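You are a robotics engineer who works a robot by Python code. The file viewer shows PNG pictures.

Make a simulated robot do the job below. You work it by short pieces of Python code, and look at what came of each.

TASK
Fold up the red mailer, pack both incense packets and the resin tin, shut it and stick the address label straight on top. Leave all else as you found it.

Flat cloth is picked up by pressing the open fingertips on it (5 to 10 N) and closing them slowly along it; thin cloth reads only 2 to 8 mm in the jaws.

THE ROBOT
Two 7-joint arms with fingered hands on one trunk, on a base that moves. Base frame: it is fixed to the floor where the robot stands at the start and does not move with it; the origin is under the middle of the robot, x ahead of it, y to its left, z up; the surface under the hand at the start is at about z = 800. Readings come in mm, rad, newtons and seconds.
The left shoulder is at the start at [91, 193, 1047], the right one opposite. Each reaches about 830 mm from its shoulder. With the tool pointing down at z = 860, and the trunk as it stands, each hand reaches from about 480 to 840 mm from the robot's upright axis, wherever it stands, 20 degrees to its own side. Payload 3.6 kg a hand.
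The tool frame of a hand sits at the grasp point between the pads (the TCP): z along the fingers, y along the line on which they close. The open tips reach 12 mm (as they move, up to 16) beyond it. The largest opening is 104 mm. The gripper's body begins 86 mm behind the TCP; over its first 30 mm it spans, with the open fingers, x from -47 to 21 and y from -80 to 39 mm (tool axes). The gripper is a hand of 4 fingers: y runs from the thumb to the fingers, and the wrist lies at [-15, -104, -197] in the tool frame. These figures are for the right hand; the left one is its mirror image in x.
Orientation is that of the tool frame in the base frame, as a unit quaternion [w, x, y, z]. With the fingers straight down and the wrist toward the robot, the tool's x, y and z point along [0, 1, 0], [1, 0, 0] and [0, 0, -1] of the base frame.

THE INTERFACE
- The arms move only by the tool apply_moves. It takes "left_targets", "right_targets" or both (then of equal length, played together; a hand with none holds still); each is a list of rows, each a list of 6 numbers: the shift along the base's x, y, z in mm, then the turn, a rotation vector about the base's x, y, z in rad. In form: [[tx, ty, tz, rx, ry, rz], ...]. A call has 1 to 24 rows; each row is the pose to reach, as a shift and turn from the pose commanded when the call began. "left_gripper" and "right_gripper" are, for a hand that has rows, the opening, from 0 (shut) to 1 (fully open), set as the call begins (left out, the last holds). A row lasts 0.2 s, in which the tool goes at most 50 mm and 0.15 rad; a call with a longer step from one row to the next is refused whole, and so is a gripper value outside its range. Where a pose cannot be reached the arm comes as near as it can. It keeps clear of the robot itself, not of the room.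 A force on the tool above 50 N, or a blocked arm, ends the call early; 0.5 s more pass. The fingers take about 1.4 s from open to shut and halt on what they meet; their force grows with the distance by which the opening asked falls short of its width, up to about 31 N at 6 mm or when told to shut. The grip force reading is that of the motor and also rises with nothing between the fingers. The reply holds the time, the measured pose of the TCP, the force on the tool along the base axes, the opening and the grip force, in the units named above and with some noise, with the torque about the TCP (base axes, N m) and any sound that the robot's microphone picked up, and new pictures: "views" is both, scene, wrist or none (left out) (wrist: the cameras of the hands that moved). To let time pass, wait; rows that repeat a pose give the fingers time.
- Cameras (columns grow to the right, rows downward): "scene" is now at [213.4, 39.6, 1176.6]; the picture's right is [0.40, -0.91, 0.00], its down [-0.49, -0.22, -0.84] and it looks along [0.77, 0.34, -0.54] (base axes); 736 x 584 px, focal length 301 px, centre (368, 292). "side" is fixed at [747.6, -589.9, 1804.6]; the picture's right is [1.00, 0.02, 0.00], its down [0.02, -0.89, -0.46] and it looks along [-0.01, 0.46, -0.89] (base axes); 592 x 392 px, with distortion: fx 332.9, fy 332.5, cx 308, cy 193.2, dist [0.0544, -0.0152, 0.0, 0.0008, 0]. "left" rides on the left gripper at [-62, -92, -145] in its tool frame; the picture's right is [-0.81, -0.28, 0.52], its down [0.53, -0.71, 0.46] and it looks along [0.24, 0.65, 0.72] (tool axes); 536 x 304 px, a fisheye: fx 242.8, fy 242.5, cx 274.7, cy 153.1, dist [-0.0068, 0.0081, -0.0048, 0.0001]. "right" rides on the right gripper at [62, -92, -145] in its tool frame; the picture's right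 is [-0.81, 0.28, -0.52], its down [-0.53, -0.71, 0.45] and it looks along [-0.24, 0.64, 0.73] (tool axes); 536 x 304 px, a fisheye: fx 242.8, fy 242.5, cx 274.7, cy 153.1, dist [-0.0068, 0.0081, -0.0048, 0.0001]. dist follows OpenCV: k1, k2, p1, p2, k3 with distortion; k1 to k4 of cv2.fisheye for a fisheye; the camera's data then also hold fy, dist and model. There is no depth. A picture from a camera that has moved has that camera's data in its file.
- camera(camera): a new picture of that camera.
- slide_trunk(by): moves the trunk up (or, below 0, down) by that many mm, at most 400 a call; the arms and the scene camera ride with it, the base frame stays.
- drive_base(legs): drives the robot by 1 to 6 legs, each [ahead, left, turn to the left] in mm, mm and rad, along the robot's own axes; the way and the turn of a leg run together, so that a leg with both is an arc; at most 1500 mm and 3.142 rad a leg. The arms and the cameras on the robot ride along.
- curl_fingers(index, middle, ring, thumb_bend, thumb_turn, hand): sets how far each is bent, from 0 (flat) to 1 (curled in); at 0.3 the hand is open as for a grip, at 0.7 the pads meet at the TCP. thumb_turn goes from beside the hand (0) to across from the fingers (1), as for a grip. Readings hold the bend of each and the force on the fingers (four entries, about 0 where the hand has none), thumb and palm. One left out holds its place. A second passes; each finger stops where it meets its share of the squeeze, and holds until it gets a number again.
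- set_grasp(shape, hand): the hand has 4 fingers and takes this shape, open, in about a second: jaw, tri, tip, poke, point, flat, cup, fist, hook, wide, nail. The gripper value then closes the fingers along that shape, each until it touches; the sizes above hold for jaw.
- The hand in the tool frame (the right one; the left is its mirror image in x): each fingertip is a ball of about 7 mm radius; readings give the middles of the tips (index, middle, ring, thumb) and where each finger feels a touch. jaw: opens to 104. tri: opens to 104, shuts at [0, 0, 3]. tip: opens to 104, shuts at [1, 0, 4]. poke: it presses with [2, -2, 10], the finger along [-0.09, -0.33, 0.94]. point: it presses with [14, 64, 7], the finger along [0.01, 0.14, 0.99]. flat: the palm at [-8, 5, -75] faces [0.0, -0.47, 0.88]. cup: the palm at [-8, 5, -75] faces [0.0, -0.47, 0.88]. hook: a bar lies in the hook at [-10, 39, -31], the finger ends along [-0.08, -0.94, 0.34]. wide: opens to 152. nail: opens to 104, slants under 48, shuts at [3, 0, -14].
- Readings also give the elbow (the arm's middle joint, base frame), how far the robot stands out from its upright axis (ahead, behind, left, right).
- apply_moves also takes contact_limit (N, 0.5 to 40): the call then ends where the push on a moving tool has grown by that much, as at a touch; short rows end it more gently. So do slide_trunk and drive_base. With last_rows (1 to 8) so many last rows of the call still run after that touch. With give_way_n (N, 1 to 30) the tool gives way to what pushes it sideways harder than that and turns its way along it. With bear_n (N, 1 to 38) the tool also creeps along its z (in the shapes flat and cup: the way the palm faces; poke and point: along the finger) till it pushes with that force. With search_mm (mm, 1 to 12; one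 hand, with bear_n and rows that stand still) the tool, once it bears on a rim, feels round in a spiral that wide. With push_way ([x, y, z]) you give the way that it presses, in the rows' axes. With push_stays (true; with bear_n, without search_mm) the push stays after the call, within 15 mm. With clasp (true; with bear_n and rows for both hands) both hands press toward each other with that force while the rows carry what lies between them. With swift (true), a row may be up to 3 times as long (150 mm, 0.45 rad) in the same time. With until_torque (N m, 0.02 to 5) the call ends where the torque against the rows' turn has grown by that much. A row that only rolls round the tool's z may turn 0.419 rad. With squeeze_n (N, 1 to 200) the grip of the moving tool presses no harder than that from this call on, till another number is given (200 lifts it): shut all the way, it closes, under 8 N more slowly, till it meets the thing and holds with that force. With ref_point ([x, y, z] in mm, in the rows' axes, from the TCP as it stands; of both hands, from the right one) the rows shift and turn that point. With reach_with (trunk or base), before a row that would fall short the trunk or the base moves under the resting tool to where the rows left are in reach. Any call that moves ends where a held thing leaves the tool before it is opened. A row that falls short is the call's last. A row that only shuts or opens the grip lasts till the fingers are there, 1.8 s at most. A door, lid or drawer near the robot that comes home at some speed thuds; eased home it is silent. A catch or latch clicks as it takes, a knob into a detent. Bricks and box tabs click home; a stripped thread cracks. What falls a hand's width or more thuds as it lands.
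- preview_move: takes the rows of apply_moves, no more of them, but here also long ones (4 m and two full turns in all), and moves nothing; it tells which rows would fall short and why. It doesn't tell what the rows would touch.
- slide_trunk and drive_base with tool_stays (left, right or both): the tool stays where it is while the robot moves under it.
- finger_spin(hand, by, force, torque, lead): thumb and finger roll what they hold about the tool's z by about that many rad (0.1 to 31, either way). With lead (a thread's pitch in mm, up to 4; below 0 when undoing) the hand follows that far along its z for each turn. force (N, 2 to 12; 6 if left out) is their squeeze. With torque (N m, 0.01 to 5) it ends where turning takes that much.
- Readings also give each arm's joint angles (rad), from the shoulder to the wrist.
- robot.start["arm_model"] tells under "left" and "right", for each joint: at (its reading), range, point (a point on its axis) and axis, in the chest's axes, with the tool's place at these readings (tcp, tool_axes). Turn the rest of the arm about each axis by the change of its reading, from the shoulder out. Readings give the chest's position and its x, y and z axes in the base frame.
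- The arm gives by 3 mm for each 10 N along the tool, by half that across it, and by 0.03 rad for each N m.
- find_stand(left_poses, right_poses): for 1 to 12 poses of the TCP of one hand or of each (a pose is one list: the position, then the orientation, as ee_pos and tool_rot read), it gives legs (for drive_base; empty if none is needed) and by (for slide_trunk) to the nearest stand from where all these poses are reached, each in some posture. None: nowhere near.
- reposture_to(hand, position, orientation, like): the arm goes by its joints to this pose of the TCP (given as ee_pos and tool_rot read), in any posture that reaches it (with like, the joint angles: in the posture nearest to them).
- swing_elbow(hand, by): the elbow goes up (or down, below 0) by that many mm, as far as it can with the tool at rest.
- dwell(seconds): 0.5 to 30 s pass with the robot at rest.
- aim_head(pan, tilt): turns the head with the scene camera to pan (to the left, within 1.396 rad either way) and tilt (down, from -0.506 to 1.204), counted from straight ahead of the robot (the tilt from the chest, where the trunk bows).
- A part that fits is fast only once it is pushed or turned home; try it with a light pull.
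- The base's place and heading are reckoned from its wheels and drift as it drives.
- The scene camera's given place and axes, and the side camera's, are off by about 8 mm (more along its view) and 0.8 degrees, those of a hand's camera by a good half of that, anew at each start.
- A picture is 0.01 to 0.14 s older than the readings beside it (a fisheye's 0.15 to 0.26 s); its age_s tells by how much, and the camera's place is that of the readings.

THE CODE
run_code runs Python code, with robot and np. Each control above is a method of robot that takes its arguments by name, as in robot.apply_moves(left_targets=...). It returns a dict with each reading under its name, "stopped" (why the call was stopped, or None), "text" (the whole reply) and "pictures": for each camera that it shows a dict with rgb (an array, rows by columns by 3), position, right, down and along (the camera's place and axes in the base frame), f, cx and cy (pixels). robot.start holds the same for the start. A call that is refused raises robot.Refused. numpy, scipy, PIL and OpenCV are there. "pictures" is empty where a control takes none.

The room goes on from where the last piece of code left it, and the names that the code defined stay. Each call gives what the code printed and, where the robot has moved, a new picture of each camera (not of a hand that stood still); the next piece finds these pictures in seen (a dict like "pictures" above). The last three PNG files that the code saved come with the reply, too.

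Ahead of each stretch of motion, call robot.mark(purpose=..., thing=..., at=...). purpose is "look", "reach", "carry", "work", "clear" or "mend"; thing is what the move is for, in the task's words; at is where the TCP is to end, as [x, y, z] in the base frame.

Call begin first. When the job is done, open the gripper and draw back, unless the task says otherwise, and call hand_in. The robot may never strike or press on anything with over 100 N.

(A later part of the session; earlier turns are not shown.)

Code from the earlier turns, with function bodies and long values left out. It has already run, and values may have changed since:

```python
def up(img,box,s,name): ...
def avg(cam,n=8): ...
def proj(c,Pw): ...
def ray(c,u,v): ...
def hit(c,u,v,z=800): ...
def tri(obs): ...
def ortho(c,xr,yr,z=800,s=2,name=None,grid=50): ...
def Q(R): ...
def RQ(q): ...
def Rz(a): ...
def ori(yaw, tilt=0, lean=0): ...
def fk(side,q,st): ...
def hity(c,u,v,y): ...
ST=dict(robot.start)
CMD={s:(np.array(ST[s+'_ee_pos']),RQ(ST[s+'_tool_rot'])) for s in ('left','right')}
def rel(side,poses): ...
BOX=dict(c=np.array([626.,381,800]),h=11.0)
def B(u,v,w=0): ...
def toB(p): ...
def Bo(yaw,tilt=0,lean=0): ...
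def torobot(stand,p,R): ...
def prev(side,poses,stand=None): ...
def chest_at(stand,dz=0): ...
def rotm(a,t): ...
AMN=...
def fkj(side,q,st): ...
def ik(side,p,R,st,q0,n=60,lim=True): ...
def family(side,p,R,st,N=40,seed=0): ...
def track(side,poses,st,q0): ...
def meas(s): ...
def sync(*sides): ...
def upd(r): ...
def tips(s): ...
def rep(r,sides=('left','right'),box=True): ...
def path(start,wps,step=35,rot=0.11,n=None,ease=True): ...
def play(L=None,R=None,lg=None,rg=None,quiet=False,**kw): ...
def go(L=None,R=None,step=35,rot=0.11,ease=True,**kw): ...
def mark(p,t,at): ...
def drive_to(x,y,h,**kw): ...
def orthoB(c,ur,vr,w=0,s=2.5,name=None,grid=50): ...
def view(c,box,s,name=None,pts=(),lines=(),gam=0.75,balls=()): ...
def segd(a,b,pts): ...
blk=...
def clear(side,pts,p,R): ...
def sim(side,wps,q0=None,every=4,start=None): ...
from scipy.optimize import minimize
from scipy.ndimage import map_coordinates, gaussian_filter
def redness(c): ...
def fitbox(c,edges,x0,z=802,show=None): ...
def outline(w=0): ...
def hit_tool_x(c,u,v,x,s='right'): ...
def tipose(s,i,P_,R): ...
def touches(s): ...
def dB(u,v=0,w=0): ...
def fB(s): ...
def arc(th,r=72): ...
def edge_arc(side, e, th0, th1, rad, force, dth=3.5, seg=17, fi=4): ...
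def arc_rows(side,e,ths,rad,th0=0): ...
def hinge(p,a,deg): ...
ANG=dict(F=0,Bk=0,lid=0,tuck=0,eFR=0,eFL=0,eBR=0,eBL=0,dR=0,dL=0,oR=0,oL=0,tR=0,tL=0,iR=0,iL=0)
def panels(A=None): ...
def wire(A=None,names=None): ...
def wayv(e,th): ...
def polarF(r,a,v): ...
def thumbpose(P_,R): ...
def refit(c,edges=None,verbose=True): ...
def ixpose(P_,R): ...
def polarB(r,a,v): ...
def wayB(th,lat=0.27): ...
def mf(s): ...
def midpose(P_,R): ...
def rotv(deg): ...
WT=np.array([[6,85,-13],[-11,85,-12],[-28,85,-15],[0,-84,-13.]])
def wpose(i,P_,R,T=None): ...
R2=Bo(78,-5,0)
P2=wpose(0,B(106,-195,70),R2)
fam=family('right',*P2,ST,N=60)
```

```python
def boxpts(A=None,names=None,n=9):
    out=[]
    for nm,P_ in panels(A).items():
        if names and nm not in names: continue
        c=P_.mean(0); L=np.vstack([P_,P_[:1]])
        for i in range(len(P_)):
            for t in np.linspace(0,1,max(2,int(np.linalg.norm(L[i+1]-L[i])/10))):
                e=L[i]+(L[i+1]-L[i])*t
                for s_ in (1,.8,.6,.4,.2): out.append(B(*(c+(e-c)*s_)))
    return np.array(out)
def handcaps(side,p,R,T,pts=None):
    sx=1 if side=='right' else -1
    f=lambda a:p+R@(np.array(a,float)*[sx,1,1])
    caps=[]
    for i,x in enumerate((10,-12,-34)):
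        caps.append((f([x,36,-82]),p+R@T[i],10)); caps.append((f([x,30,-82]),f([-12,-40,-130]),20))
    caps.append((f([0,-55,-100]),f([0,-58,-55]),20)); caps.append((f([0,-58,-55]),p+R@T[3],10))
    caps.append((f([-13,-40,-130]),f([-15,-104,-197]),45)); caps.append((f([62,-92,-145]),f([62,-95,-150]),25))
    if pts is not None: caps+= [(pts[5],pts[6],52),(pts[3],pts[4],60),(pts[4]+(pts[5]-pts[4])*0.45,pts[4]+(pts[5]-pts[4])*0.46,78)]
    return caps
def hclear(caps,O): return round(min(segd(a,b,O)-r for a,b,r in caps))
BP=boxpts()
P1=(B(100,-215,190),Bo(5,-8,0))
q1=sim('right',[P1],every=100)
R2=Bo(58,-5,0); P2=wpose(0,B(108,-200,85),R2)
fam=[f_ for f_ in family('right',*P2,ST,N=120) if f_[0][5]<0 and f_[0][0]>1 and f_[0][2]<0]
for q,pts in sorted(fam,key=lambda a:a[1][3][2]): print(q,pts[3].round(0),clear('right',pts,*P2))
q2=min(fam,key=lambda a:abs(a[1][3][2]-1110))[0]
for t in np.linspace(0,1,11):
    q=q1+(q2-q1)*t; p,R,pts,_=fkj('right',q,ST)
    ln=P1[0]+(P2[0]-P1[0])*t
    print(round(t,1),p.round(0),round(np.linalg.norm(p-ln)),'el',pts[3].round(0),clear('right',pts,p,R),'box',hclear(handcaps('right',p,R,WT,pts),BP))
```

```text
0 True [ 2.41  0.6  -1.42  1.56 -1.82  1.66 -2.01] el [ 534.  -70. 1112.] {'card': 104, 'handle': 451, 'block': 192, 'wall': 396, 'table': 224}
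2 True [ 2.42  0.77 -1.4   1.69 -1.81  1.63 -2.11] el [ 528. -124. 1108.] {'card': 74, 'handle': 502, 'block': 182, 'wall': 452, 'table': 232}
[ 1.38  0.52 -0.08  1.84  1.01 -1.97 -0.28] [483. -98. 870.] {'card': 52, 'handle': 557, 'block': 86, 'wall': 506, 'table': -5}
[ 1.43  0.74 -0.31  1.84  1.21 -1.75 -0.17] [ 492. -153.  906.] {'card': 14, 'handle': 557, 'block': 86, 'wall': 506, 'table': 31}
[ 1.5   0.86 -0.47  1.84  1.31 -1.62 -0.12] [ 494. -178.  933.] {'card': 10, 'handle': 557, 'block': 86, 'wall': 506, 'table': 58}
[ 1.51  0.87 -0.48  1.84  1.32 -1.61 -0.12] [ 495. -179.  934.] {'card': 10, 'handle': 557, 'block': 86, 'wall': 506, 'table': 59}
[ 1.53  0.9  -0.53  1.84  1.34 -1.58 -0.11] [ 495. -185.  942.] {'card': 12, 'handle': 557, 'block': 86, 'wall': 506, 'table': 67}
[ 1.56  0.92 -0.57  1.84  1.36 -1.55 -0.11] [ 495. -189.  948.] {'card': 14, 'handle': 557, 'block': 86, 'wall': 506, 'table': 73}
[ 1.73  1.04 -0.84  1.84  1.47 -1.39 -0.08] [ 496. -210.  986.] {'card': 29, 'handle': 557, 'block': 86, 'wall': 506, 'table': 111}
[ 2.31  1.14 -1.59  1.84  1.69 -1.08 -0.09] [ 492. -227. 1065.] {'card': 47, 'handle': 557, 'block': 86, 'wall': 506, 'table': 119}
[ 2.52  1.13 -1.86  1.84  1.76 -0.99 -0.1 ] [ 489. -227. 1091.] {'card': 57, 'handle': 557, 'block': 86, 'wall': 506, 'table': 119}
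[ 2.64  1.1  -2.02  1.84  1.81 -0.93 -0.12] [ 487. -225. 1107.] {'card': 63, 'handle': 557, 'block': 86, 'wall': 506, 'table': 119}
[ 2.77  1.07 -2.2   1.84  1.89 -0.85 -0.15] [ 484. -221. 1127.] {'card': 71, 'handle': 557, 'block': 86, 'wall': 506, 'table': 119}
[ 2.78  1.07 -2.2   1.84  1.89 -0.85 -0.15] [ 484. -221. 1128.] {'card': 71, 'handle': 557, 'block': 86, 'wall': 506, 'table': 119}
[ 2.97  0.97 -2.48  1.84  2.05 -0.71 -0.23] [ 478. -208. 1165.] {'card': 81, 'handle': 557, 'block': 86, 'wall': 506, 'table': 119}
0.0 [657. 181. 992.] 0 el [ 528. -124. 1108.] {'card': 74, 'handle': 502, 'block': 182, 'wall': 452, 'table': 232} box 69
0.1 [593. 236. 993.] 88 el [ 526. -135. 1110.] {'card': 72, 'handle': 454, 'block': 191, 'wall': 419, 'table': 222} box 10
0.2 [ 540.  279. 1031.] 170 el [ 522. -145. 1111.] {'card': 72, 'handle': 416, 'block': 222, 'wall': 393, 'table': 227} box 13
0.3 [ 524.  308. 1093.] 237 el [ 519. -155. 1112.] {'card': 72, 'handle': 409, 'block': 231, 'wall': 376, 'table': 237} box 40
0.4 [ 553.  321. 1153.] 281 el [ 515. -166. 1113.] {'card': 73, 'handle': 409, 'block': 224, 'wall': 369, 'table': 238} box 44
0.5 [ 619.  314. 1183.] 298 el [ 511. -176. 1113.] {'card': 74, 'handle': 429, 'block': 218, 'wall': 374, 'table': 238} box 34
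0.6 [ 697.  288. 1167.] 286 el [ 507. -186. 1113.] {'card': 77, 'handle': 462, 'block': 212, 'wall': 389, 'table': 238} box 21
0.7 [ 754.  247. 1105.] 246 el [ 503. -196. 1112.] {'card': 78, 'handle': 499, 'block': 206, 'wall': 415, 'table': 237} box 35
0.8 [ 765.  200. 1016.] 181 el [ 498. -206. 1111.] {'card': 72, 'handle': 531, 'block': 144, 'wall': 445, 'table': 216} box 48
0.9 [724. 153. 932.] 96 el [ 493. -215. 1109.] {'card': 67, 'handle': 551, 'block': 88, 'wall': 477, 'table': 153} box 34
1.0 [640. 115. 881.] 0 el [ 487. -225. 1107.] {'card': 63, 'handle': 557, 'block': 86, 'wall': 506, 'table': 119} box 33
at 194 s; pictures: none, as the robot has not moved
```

```python
def jpath(q1,q2,verbose=False):
    a=fkj('right',q1,ST)[0]; b=fkj('right',q2,ST)[0]; res=[];L=0;pl=a
    for t in np.linspace(0,1,15):
        q=q1+(q2-q1)*t; p,R,pts,_=fkj('right',q,ST)
        c=clear('right',pts,p,R); hc=handcaps('right',p,R,WT,pts)
        dev=segd(a,b,p[None]); L+=np.linalg.norm(p-pl); pl=p
        res.append((dev,c['card'],hclear(hc,blk),hclear(hc,BP),p[2]))
        if verbose: print(round(t,2),p.round(0),np.round(res[-1]),pts[3].round(0))
    res=np.array(res); return dict(dev=round(res[:,0].max()),card=res[:,1].min(),blk=res[:,2].min(),box=res[:,3].min(),zmin=round(res[:,4].min()),L=round(L))
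R2=Bo(55,5,0); P2=wpose(0,B(112,-225,130),R2)
fam=[f_ for f_ in family('right',*P2,ST,N=150) if f_[0][5]<0 and f_[0][0]>1 and f_[0][2]<0]
q2=min(fam,key=lambda a:abs(a[1][3][2]-1115))[0]; print(P2[0],q2)
for pos,yaw,tl,ln in [((700,130,990),20,20,0),((720,130,990),25,30,0),((700,110,990),20,30,10),((690,130,970),25,25,15),((700,150,1000),30,35,10),((680,120,980),20,30,20)]:
    P1=(np.array(pos,float),ori(yaw,tl,ln))
    pp=path(CMD['right'],[(B(105,-190,178),Bo(2,-3,0)),P1]); T=track('right',pp,ST,ST['right_joint angles'])
    q1=T[-1][0]; print(pos,yaw,tl,ln,all(t[2] for t in T),q1,T[-1][1][3].round(0),min(clear('right',t[1],*p_)['card'] for t,p_ in zip(T,pp)),jpath(q1,q2))
```

```text
[646.87  94.53 911.64] [ 2.87  1.24 -2.21  1.91  1.88 -0.78 -0.18]
(700, 130, 990) 20 20 0 True [ 2.35  1.1  -1.45  2.08 -2.27  1.33 -1.98] [ 496. -219. 1078.] 62 {'dev': 224, 'card': np.float64(45.0), 'blk': np.float64(62.0), 'box': np.float64(-1.0), 'zmin': 912, 'L': 789}
(720, 130, 990) 25 30 0 True [ 2.27  1.19 -1.46  2.11 -2.47  1.11 -1.97] [ 484. -240. 1062.] 61 {'dev': 204, 'card': np.float64(45.0), 'blk': np.float64(58.0), 'box': np.float64(-5.0), 'zmin': 912, 'L': 741}
(700, 110, 990) 20 30 10 True [ 2.23  1.32 -1.41  2.2  -2.43  1.01 -1.88] [ 458. -273. 1056.] 61 {'dev': 192, 'card': np.float64(45.0), 'blk': np.float64(58.0), 'box': np.float64(5.0), 'zmin': 912, 'L': 704}
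(690, 130, 970) 25 25 15 True [ 2.17  1.31 -1.38  2.14 -2.26  0.87 -1.99] [ 460. -271. 1051.] 59 {'dev': 183, 'card': np.float64(45.0), 'blk': np.float64(57.0), 'box': np.float64(2.0), 'zmin': 912, 'L': 668}
(700, 150, 1000) 30 35 10 True [ 2.18  1.28 -1.38  2.15 -2.46  0.82 -1.95] [ 467. -262. 1051.] 59 {'dev': 162, 'card': np.float64(45.0), 'blk': np.float64(57.0), 'box': np.float64(0.0), 'zmin': 912, 'L': 669}
(680, 120, 980) 20 30 20 True [ 2.14  1.4  -1.38  2.24 -2.43  0.82 -1.79] [ 441. -289. 1049.] 59 {'dev': 165, 'card': np.float64(45.0), 'blk': np.float64(56.0), 'box': np.float64(4.0), 'zmin': 912, 'L': 644}
at 194 s; pictures: none, as the robot has not moved
```

```python
import time
rng=np.random.default_rng(1); t0=time.time(); best=[]
BPs=boxpts(names=['lid','tuck','dR','eBR','eFR','Bk'])[::3]
Pb=wpose(0,B(108,-200,60),Bo(58,-5,0)); Pf=wpose(2,B(-112,-175,95),Bo(80,-5,0))
def evalp(P1,P2,Pn):
    pp=path(CMD['right'],[(B(105,-195,182),Bo(2,-6,0)),P1],step=48,rot=0.145,ease=False); T=track('right',pp,ST,ST['right_joint angles'])
    if not all(t[2] for t in T): return None
    q1=T[-1][0]
    g=q1.copy(); g[4]+=np.pi; g[5]=-g[5]; g[6]+=np.pi
    pp2=path(P1,[P2],step=48,rot=0.145,ease=False); 
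    T2=track('right',pp2,ST,np.clip(g,AMN['right']['lo'],AMN['right']['hi']))
    if not T2[-1][2]: return None
    q2=T2[-1][0]
    if q2[5]>0: return None
    a=P1[0]; b=P2[0]; L=0; pl=a; cb=ck=cc=1e9; dev=0; zm=1e9
    for t in np.linspace(0,1,11):
        q=q1+(q2-q1)*t; p,R,pts,_=fkj('right',q,ST); hc=handcaps('right',p,R,WT,pts)
        L+=np.linalg.norm(p-pl); pl=p; cb=min(cb,hclear(hc,BPs)); ck=min(ck,hclear(hc,blk)); dev=max(dev,segd(a,b,p[None])); zm=min(zm,p[2])
        if cb<20: return None
    for (q,pts,ok),(p,R) in list(zip(T,pp))[3:]: cb=min(cb,hclear(handcaps('right',p,R,WT,pts),BPs))
    Lt=L+np.linalg.norm(P1[0]-B(105,-195,182))+np.linalg.norm(P2[0]-Pn[0])
    return dict(Lt=round(Lt),L=round(L),cb=cb,ck=ck,dev=round(dev),zm=round(zm),q1=q1,q2=q2)
while time.time()-t0<100:
    x1=rng.uniform([500,40,940,0,0,-10],[760,200,1120,40,45,40]); x2=rng.uniform([480,40,900,45,-5,-25],[740,200,1060,100,40,25])
    P1=(x1[:3],ori(*x1[3:])); P2=(x2[:3],ori(*x2[3:]))
    e=evalp(P1,P2,Pb if x2[0]>580 else Pf)
    if e and e['cb']>=25 and e['dev']<170: best.append((e['Lt'],x1,x2,e))
best.sort(key=lambda a:a[0]); print(len(best))
for b in best[:8]: print(b)
```

```text
39
(598, array([ 723.11,  168.9 , 1081.04,   15.64,   34.14,   31.69]), array([596.39, 152.55, 937.54,  52.7 ,  38.24,   2.91]), {'Lt': 598, 'L': 376, 'cb': 26, 'ck': 126, 'dev': 132, 'zm': 938, 'q1': array([ 2.22,  1.2 , -1.24,  1.98, -2.26,  0.78, -1.87]), 'q2': array([ 1.94,  1.47, -1.39,  2.42,  0.42, -0.51,  1.19])})
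(639, array([ 638.38,   49.76, 1048.84,   10.06,    9.63,   36.61]), array([641.05, 111.05, 910.03,  65.44,  33.88,  -9.87]), {'Lt': 639, 'L': 419, 'cb': 47, 'ck': 73, 'dev': 131, 'zm': 910, 'q1': array([ 2.3 ,  1.57, -1.2 ,  2.15, -1.64,  1.01, -2.  ]), 'q2': array([ 2.  ,  1.53, -1.5 ,  2.24,  0.84, -0.31,  0.54])})
(646, array([ 671.03,   42.5 , 1031.46,   39.12,   13.21,   38.14]), array([690.46, 128.27, 925.79,  71.9 ,  37.9 , -24.98]), {'Lt': 646, 'L': 392, 'cb': 53, 'ck': 55, 'dev': 130, 'zm': 926, 'q1': array([ 1.81,  1.43, -0.81,  1.68, -1.  ,  1.03, -3.  ]), 'q2': array([ 1.47,  1.39, -0.93,  2.15,  0.51, -0.36,  0.61])})
(649, array([722.74,  90.46, 977.4 ,  19.52,  21.75,  38.23]), array([675.65, 113.62, 989.51,  62.51,  39.22,  -5.7 ]), {'Lt': 649, 'L': 382, 'cb': 95, 'ck': 90, 'dev': 144, 'zm': 977, 'q1': array([ 2.03,  1.44, -1.31,  1.89, -1.62,  0.47, -2.41]), 'q2': array([ 2.04,  1.49, -1.31,  2.1 ,  1.37, -0.35,  0.17])})
(651, array([ 683.27,   55.62, 1059.21,   25.87,   30.88,   31.48]), array([669.94, 128.33, 960.16,  55.9 ,  39.29,  -2.64]), {'Lt': 651, 'L': 376, 'cb': 73, 'ck': 81, 'dev': 114, 'zm': 960, 'q1': array([ 2.2 ,  1.59, -1.25,  2.02, -1.48,  0.57, -2.6 ]), 'q2': array([ 2.02,  1.46, -1.39,  2.17,  0.8 , -0.36,  0.76])})
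(652, array([746.71, 129.82, 966.12,  31.2 ,  23.24,  35.24]), array([620.1 ,  73.8 , 918.84,  46.32,  35.17,  21.1 ]), {'Lt': 652, 'L': 459, 'cb': 99, 'ck': 53, 'dev': 129, 'zm': 919, 'q1': array([ 1.95,  1.25, -1.21,  1.65, -1.27,  0.54, -2.93]), 'q2': array([ 1.82,  1.69, -1.38,  2.17,  2.42, -0.16, -0.63])})
(665, array([ 577.92,  114.96, 1052.94,   27.33,    9.55,   19.77]), array([621.47, 145.37, 918.4 ,  51.95,  38.9 ,  16.07]), {'Lt': 665, 'L': 457, 'cb': 28, 'ck': 106, 'dev': 133, 'zm': 918, 'q1': array([ 2.41,  1.3 , -1.17,  2.22, -1.65,  1.29, -2.06]), 'q2': array([ 1.93,  1.48, -1.47,  2.18,  0.98, -0.11,  0.71])})
(672, array([ 663.32,   95.71, 1085.94,    5.49,   20.81,   32.04]), array([598.17, 136.16, 915.73,  60.68,  37.95,   7.85]), {'Lt': 672, 'L': 448, 'cb': 37, 'ck': 107, 'dev': 153, 'zm': 916, 'q1': array([ 2.37,  1.37, -1.21,  2.18, -2.  ,  1.14, -1.76]), 'q2': array([ 2.01,  1.54, -1.55,  2.25,  1.22, -0.14,  0.36])})
at 194 s; pictures: none, as the robot has not moved
```

```python
P1=(np.array([705,95,985.]),ori(21,20,35))
mark('clear','the red mailer',P1[0])
r=upd(robot.set_grasp(shape='wide',hand='right')); sync('right','left'); rep(r,['right']); print(ST['right_fingertips'],ST['right_bend'])
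RL=Bo(0,10,-8)
mark('reach','front wall of the red mailer',B(-84,35,43))
r=go(L=[(B(-128,15,112),Bo(-50,3,10)),(B(-97,35,108),RL),(B(-90,35,78),RL)],R=[(B(105,-200,182),Bo(2,-6,0)),P1],lg=0.55)
```

```text
right: t=194.6 p=[641.8 261.8 977.7] box=[ 104.5 -133.4  175.7] err=[0. 0. 0.] 0.000 F=[0.3, -0.4, -0.8] gap=149.2 g=0.0 ff=[0.0, 0.1, 0.0, 0.0, 0.0, 0.1]
     q=[2.409, 0.51, -1.435, 1.484, -1.819, 1.667, -1.969] elbow=[533.1, -44.3, 1113.6]
[[6.3, 81.5, -13.8], [-10.7, 82.4, -12.0], [-27.6, 81.4, -14.1], [-0.6, -82.1, -12.9]] [0.15, 0.17, 0.15, 0.0, 1.0]
  >> left hand out of reach, approached as far as the arm can: row 15 (row 15: joint 4 at its end (1 is at the shoulder); short by 2.0 mm and 0.07 rad)
  >> left joints allow a turn about the tool's z of: [4.014, 0.0]
  >> right joints allow a turn about the tool's z of: [5.76, -0.349]
 left: t=198.1 p=[402.4 372.9 911.5] box=[-100.9   32.4  109.5] err=[0. 0. 0.] 0.000 F=[0.2, 0.1, -0.3] gap=56.4 g=0.1 ff=[0.0, 0.0, 0.0, 0.0, 0.0, 0.1]
     q=[1.379, 0.749, -0.445, 2.51, 0.93, -1.726, 0.805] elbow=[114.3, 543.4, 891.5]
 right: t=198.1 p=[701.7  96.1 983.2] box=[ 122.6 -308.6  181.2] err=[0. 0. 0.] 0.000 F=[-0.6, 0.2, 0.0] gap=152.0 g=0.1 ff=[0.0, 0.0, 0.1, 0.0, 0.0, 0.1]
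     q=[2.103, 1.412, -1.274, 1.969, -1.763, 0.717, -2.257] elbow=[440.5, -291.5, 1046.8]
at 198 s; pictures: scene, right, left, side
```

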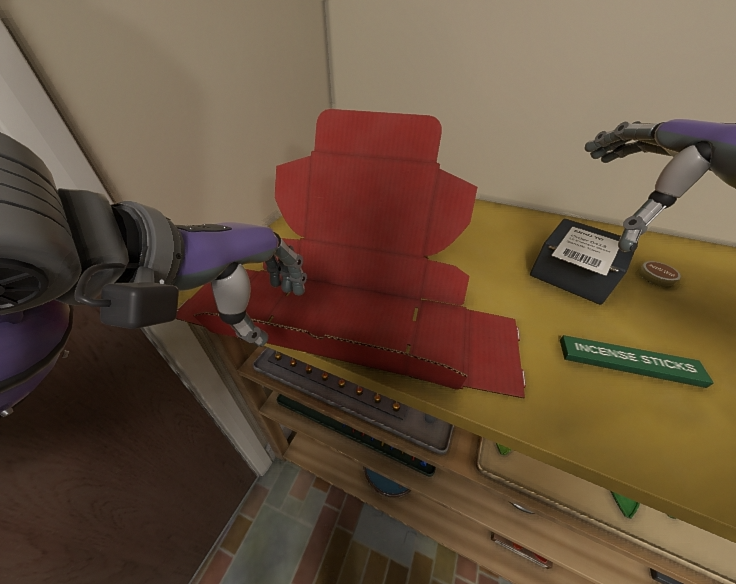

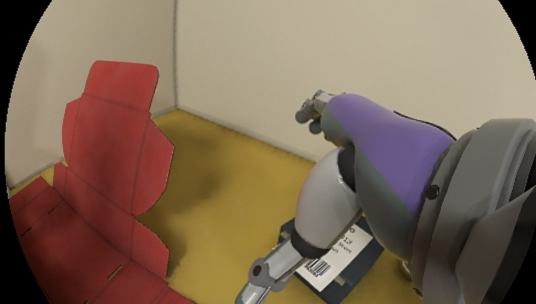

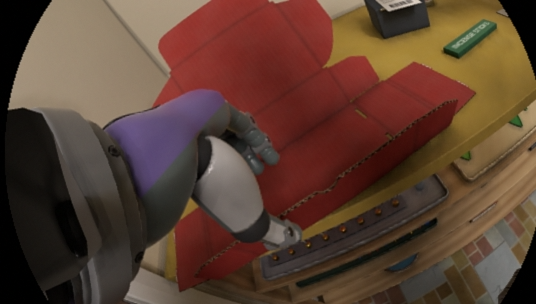

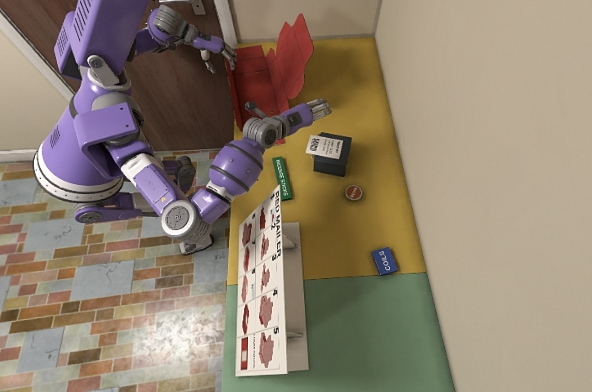

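```python
cs=avg('scene')
view(cs,(160,80,560,420),3,'a.png',lines=wire(),balls=tips('left'))
cl=avg('left',4); view(cl,(100,0,536,304),2.6,'b.png',lines=wire(),balls=tips('left'))
```

```text
at 198 s; pictures: a.png, b.png
```

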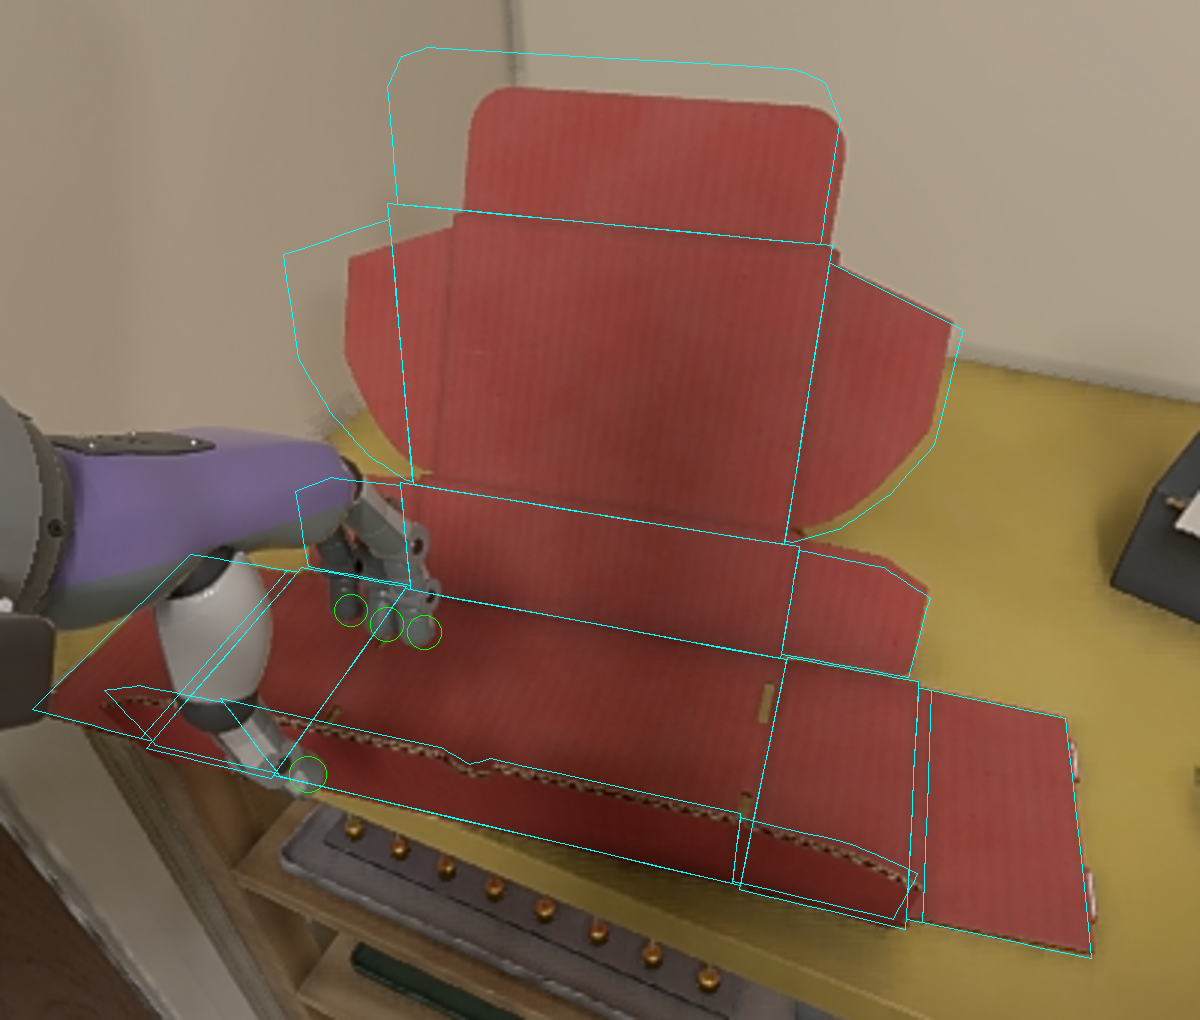

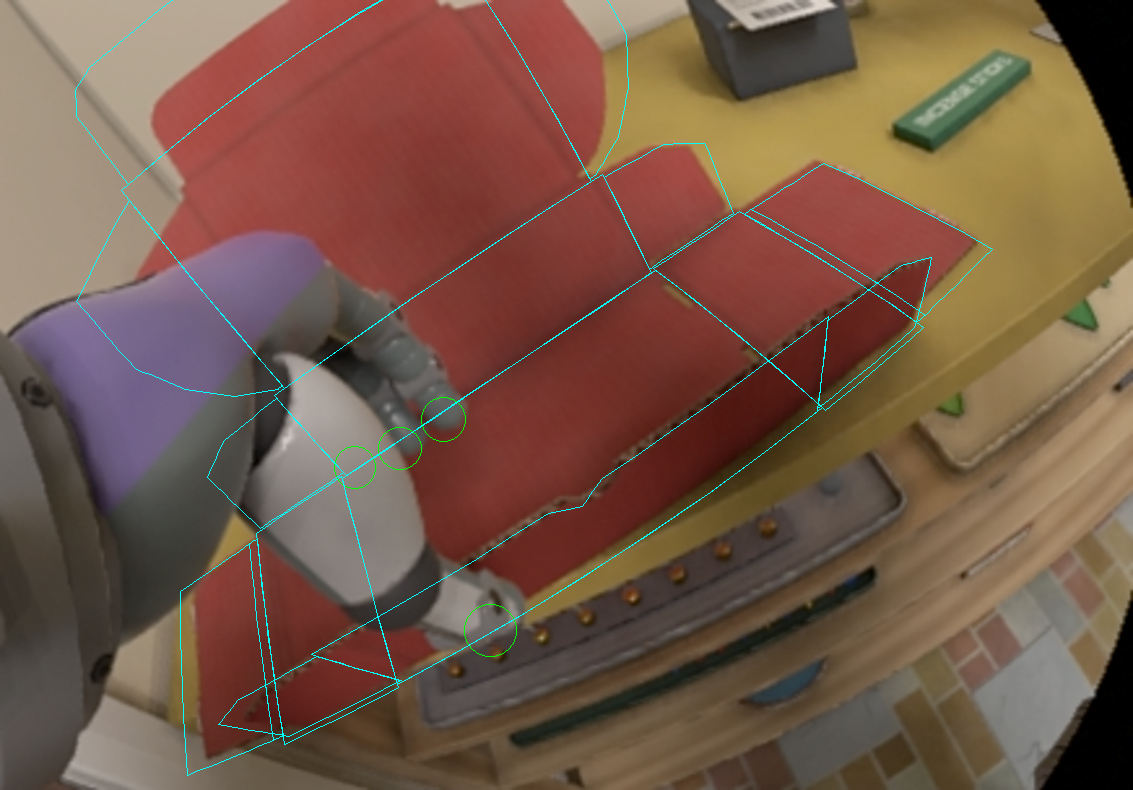

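```python
from scipy.optimize import least_squares
def fitang(c,obs,keys,A0=None,pose=False):
    # obs: (panel, vertex index, (col,row))
    A0={**ANG,**(A0 or {})}; c0=BOX['c'].copy(); h0=BOX['h']
    def f(x):
        if pose: BOX['c']=c0+[x[-3],x[-2],0]; BOX['h']=h0+x[-1]
        Pn=panels({**A0,**dict(zip(keys,x))}); 
        e=np.concatenate([proj(c,B(*Pn[n][i]))-np.array(uv) for n,i,uv in obs])
        return np.r_[e,0.01*(x[:len(keys)]-[A0[k] for k in keys])]
    s=least_squares(f,np.array([A0[k] for k in keys]+([0,0,0] if pose else []),float))
    BOX['c']=c0;BOX['h']=h0
    return s.x,s.fun[:2*len(obs)]
px=lambda x,y,box=(160,80),s=3:(box[0]+x/s-0.5,box[1]+y/s-0.5)
print(fitang(cs,[('lid',2,px(454,212)),('lid',1,px(836,250)),('dL',5,px(349,258)),('dR',5,px(953,322)),('Bk',1,px(801,534))],['Bk','lid']))
ANG.update(Bk=70,lid=-4,tuck=-1,F=77)
view(cs,(160,80,560,420),3,'a.png',lines=wire())
for tl,ln,u in [(0,-15,-85),(3,-20,-85),(0,-25,-85),(5,-25,-85)]:
    print(tl,ln); sim('left',[(B(u-6,35,85),Bo(0,tl,ln)),(B(u,35,43),Bo(0,tl,ln))],every=1)
```

```text
(array([63.29, -5.06]), array([-0.01,  0.16,  0.9 , -0.14,  0.08, -0.5 , -0.33,  0.12,  0.6 ,  0.47]))
0 -15
0 True [ 1.38  0.74 -0.43  2.48  0.97 -1.74  0.83] el [120. 545. 891.] {'card': 596, 'handle': 50, 'block': 421, 'wall': -3, 'table': 153}
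1 True [ 1.37  0.73 -0.42  2.43  0.99 -1.74  0.86] el [120. 543. 887.] {'card': 599, 'handle': 52, 'block': 419, 'wall': -1, 'table': 145}
2 True [ 1.34  0.72 -0.42  2.38  1.01 -1.73  0.88] el [118. 539. 880.] {'card': 600, 'handle': 54, 'block': 415, 'wall': 3, 'table': 130}
3 True [ 1.28  0.73 -0.43  2.36  0.97 -1.68  0.86] el [107. 535. 870.] {'card': 597, 'handle': 57, 'block': 409, 'wall': 6, 'table': 108}
4 True [ 1.21  0.73 -0.45  2.35  0.91 -1.62  0.83] el [ 95. 530. 861.] {'card': 595, 'handle': 63, 'block': 404, 'wall': 10, 'table': 86}
3 -20
0 True [ 1.36  0.75 -0.41  2.48  0.97 -1.71  0.83] el [114. 545. 889.] {'card': 597, 'handle': 50, 'block': 423, 'wall': -4, 'table': 153}
1 True [ 1.31  0.75 -0.38  2.45  1.   -1.68  0.85] el [107. 542. 882.] {'card': 602, 'handle': 53, 'block': 423, 'wall': -2, 'table': 144}
2 True [ 1.25  0.75 -0.34  2.4   1.03 -1.63  0.86] el [ 96. 537. 871.] {'card': 604, 'handle': 47, 'block': 422, 'wall': 2, 'table': 128}
3 True [ 1.18  0.75 -0.34  2.38  0.99 -1.57  0.84] el [ 85. 532. 861.] {'card': 602, 'handle': 51, 'block': 417, 'wall': 7, 'table': 107}
4 True [ 1.1   0.75 -0.36  2.37  0.93 -1.5   0.8 ] el [ 72. 525. 850.] {'card': 599, 'handle': 60, 'block': 412, 'wall': 12, 'table': 82}
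0 -25
0 True [ 1.36  0.75 -0.41  2.48  0.98 -1.71  0.82] el [114. 545. 889.] {'card': 597, 'handle': 50, 'block': 424, 'wall': -4, 'table': 154}
1 True [ 1.33  0.75 -0.37  2.45  1.03 -1.69  0.84] el [108. 544. 884.] {'card': 603, 'handle': 50, 'block': 425, 'wall': -3, 'table': 149}
2 True [ 1.28  0.75 -0.33  2.4   1.07 -1.65  0.86] el [101. 540. 876.] {'card': 606, 'handle': 44, 'block': 425, 'wall': 0, 'table': 138}
3 True [ 1.22  0.74 -0.29  2.35  1.11 -1.6   0.86] el [ 92. 535. 867.] {'card': 608, 'handle': 38, 'block': 424, 'wall': 4, 'table': 123}
4 True [ 1.16  0.74 -0.3   2.33  1.08 -1.55  0.83] el [ 82. 530. 857.] {'card': 606, 'handle': 42, 'block': 419, 'wall': 9, 'table': 103}
5 True [ 1.09  0.74 -0.31  2.31  1.03 -1.49  0.79] el [ 71. 523. 847.] {'card': 604, 'handle': 53, 'block': 414, 'wall': 15, 'table': 79}
5 -25
0 True [ 1.35  0.76 -0.4   2.49  0.97 -1.7   0.82] el [110. 545. 888.] {'card': 597, 'handle': 50, 'block': 424, 'wall': -4, 'table': 154}
1 True [ 1.3   0.76 -0.36  2.47  1.   -1.65  0.83] el [101. 543. 881.] {'card': 603, 'handle': 52, 'block': 426, 'wall': -3, 'table': 148}
2 True [ 1.22  0.77 -0.3   2.43  1.04 -1.59  0.84] el [ 88. 539. 871.] {'card': 606, 'handle': 45, 'block': 427, 'wall': 0, 'table': 137}
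3 True [ 1.14  0.77 -0.25  2.39  1.07 -1.52  0.84] el [ 75. 533. 860.] {'card': 608, 'handle': 41, 'block': 427, 'wall': 5, 'table': 122}
4 True [ 1.08  0.76 -0.26  2.38  1.03 -1.46  0.8 ] el [ 64. 526. 851.] {'card': 606, 'handle': 48, 'block': 422, 'wall': 11, 'table': 102}
5 True [ 1.01  0.76 -0.27  2.36  0.98 -1.4   0.77] el [ 53. 519. 841.] {'card': 603, 'handle': 59, 'block': 418, 'wall': 17, 'table': 78}
at 198 s; pictures: a.png
```

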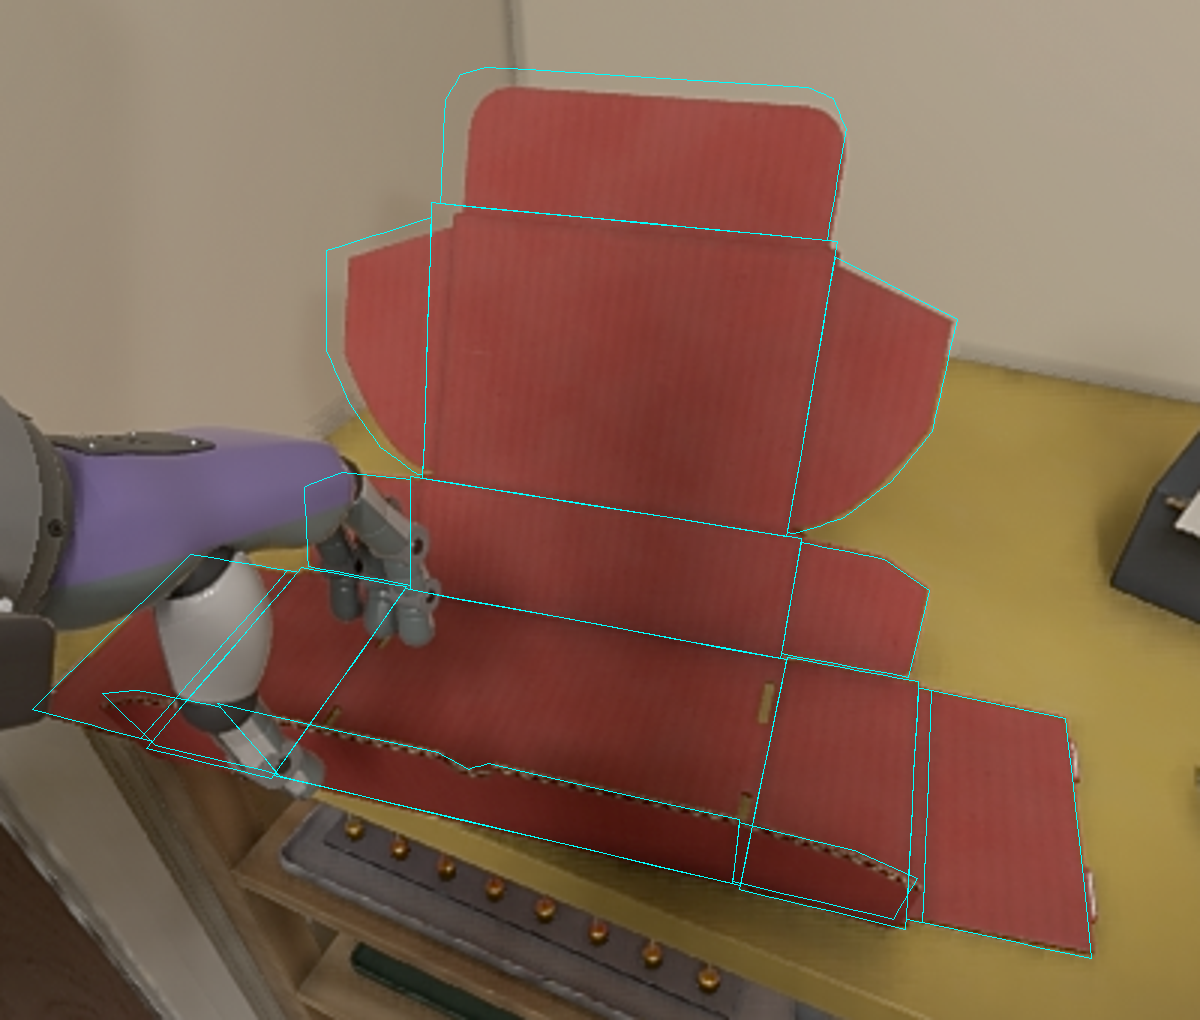

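```python
ANG.update(Bk=63.3,lid=-5,tuck=-1,F=77)
RL=Bo(0,4,-12)
mark('reach','front wall of the red mailer',B(-85.5,35,44))
r=go(L=[(B(-90,35,80),RL),(B(-85.5,35,44),RL)],quiet=True)
rep(r,['left'])
if not r['stopped']:
    r=play(L=[CMD['left']],lg=0.0,squeeze_n=14)
print(toB(tips('left')[0]),[toB(t) for t in tips('left')])
cs=avg('scene',4); view(cs,(160,80,560,420),3,'a.png',lines=wire())
```

```text
>> left joints allow a turn about the tool's z of: [4.014, -1.745]
 left: t=199.2 p=[416.  380.6 844. ] box=[-85.8  36.5  42. ] err=[-0.7  1.4 -2. ] 0.006 F=[0.7, 0.5, -0.6] gap=56.4 g=0.0 ff=[0.0, 0.1, 0.0, 0.1, 0.1, 0.1]
     q=[1.197, 0.747, -0.48, 2.405, 0.819, -1.6, 0.829] elbow=[89.5, 531.0, 860.4]
  >> left joints allow a turn about the tool's z of: [4.014, -1.745]
 left: t=201.9 p=[416.  380.1 844.4] box=[-85.9  36.1  42.4] err=[-0.7  0.9 -1.6] 0.011 F=[-0.3, -0.4, 0.3] gap=0.3 g=13.9 ff=[4.4, 5.9, 2.0, 0.0, 12.3, 0.0]
     q=[1.199, 0.747, -0.48, 2.407, 0.819, -1.6, 0.827] elbow=[89.5, 531.0, 860.4]
     left_mean force [0.0, -0.06, 0.07]
     left_touch [[-6.9, 0.0, 3.7], [10.8, 1.3, 5.0], [28.1, 0.5, 1.8], [-0.1, -2.7, 1.4]]
[-80.17  29.91  41.27] [array([-80.17,  29.91,  41.27]), array([-79.36,  45.46,  35.  ]), array([-80.21,  63.34,  37.04]), array([-93.54,  35.17,  39.31])]
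at 202 s; pictures: scene, left, side, a.png
```

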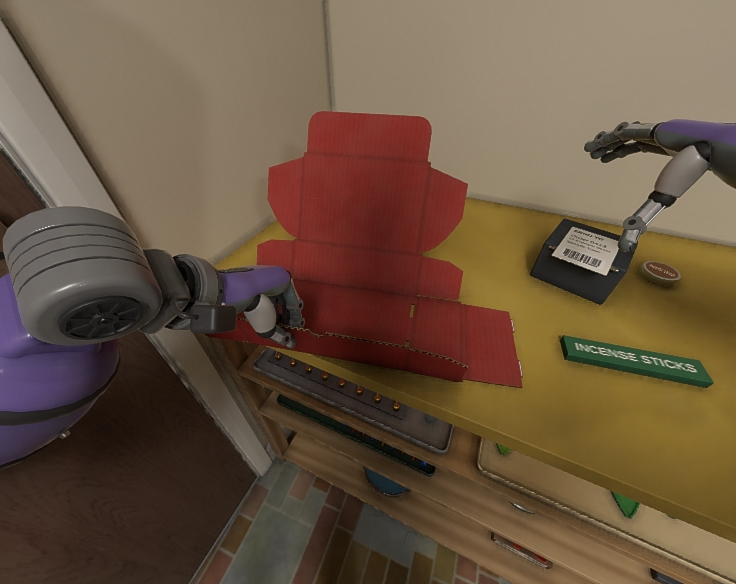

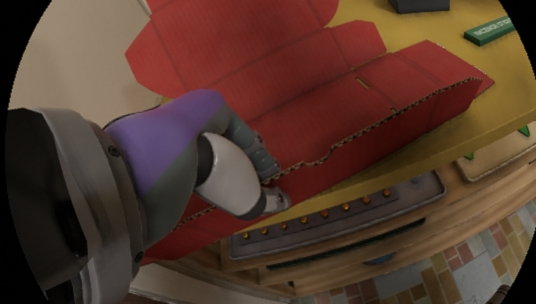

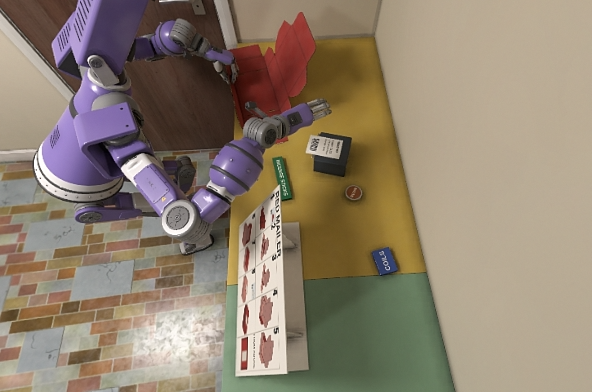

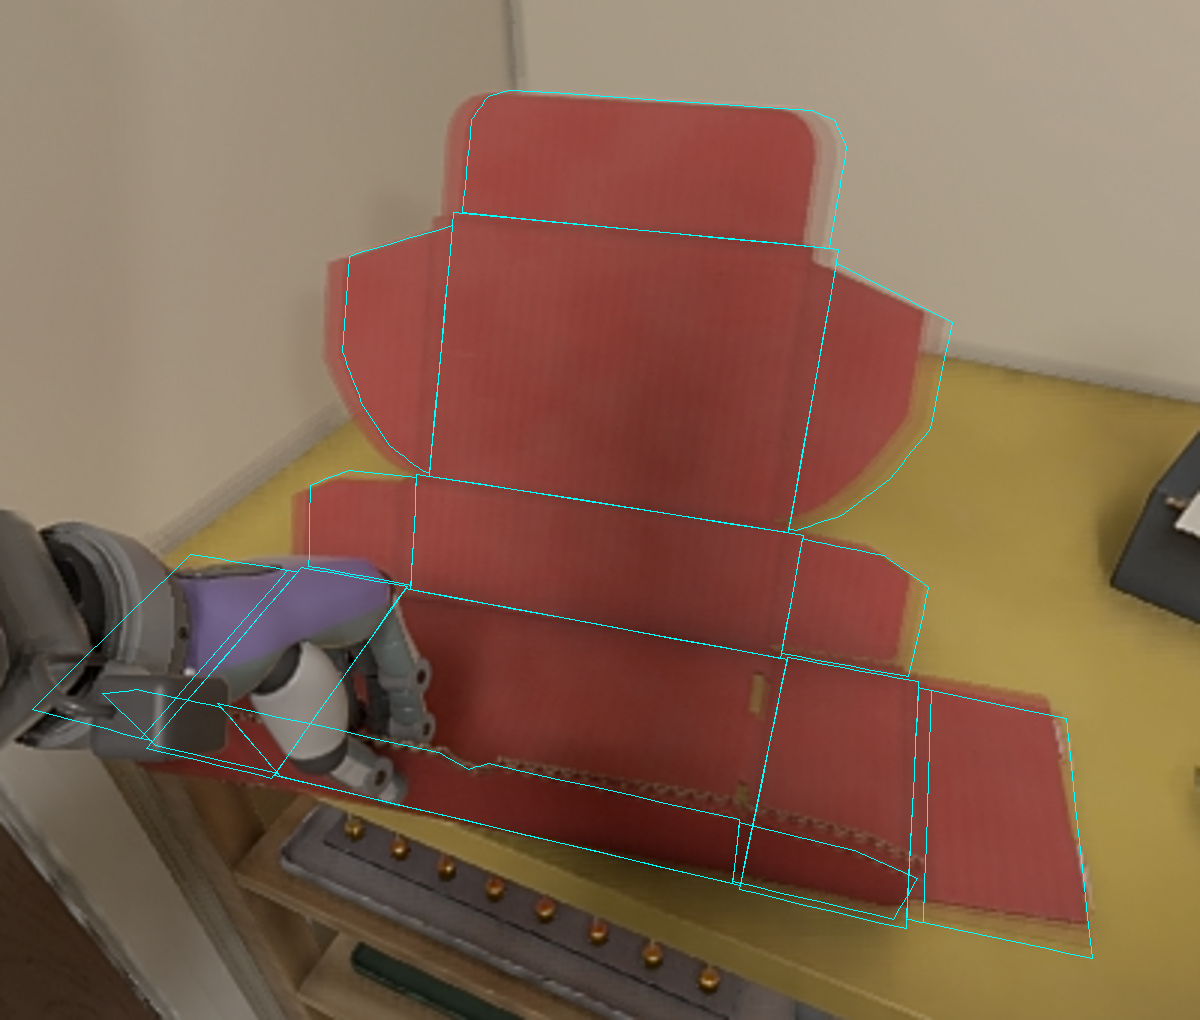

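```python
def edgefit(c,edges,keys=(),pose=True,A0=None,ds=(5,3,1.5),verbose=True):
    # edges: (panel, i, j, t0, t1) silhouette edges red against not red
    Rm=np.clip((redness(c)-0.13)/0.27,0,1); A0={**ANG,**(A0 or {})}; c0=BOX['c'].copy(); h0=BOX['h']
    def val(x,d):
        if pose: BOX['c']=c0+[x[-3],x[-2],0]; BOX['h']=h0+x[-1]
        Pn=panels({**A0,**dict(zip(keys,x))}); tot=[]
        Rb=Rz(BOX['h'])
        for n,i,j,*tt in edges:
            t=np.linspace(*(tt or (0.08,0.92)),12)[:,None]; a,b=Pn[n][i],Pn[n][j]
            uv=proj(c,(a+(b-a)*t)@Rb.T+BOX['c']); tg=uv[-1]-uv[0]; tg/=np.linalg.norm(tg); nr=np.array([tg[1],-tg[0]])
            g=lambda q:map_coordinates(Rm,[q[:,1],q[:,0]],order=1)
            tot.append(abs(np.mean([g(uv+k*d*nr)-g(uv-k*d*nr) for k in (0.33,0.66,1)])))
        val.t=tot
        return -np.mean(tot)
    x=np.array([A0[k] for k in keys]+([0,0,0] if pose else []),float); st=np.array([2]*len(keys)+([3,3,1] if pose else []),float)
    for d in ds: x=minimize(val,x,args=(d,),method='Nelder-Mead',options=dict(initial_simplex=x+np.vstack([0*x,np.diag(st*d/3)]),xatol=0.03,fatol=1e-4,maxfev=600)).x
    val(x,ds[-1]); ANG.update(zip(keys,map(float,x)))
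    if verbose: print('box',BOX['c'],round(BOX['h'],2),{k:round(ANG[k],1) for k in keys},np.round(val.t,2))
cs=avg('scene',4)
BOX['h']=18; BOX['c'][:2]=B(-85.5,35,0)[:2]*0+np.array([416.7,379.2])-(Rz(18)@[-85.5,35,0])[:2]
ELID=[('tuck',3,4),('tuck',0,1),('tuck',6,7),('dR',5,6),('dR',4,5),('dL',5,6),('dL',4,5),('dR',3,4),('dL',3,4)]
edgefit(cs,[('iR',0,1),('iR',1,2),('iR',2,3),('base',0,1,0.05,0.4),('eBR',3,4)]+ELID,keys=('Bk','lid'),ds=(10,5,3,1.5))
view(cs,(160,80,560,420),3,'a.png',lines=wire())
r=upd(robot.dwell(seconds=0.5)) if False else None
print(toB(meas('left')[0]))
```

```text
box [506.67 369.15 802.  ] 17.29 {'Bk': 55.5, 'lid': 3.5} [0.54 0.69 0.72 0.6  0.7  0.71 0.73 0.65 0.72 0.69 0.7  0.73 0.65 0.72]
[-83.32  37.4   42.4 ]
at 202 s; pictures: a.png
```

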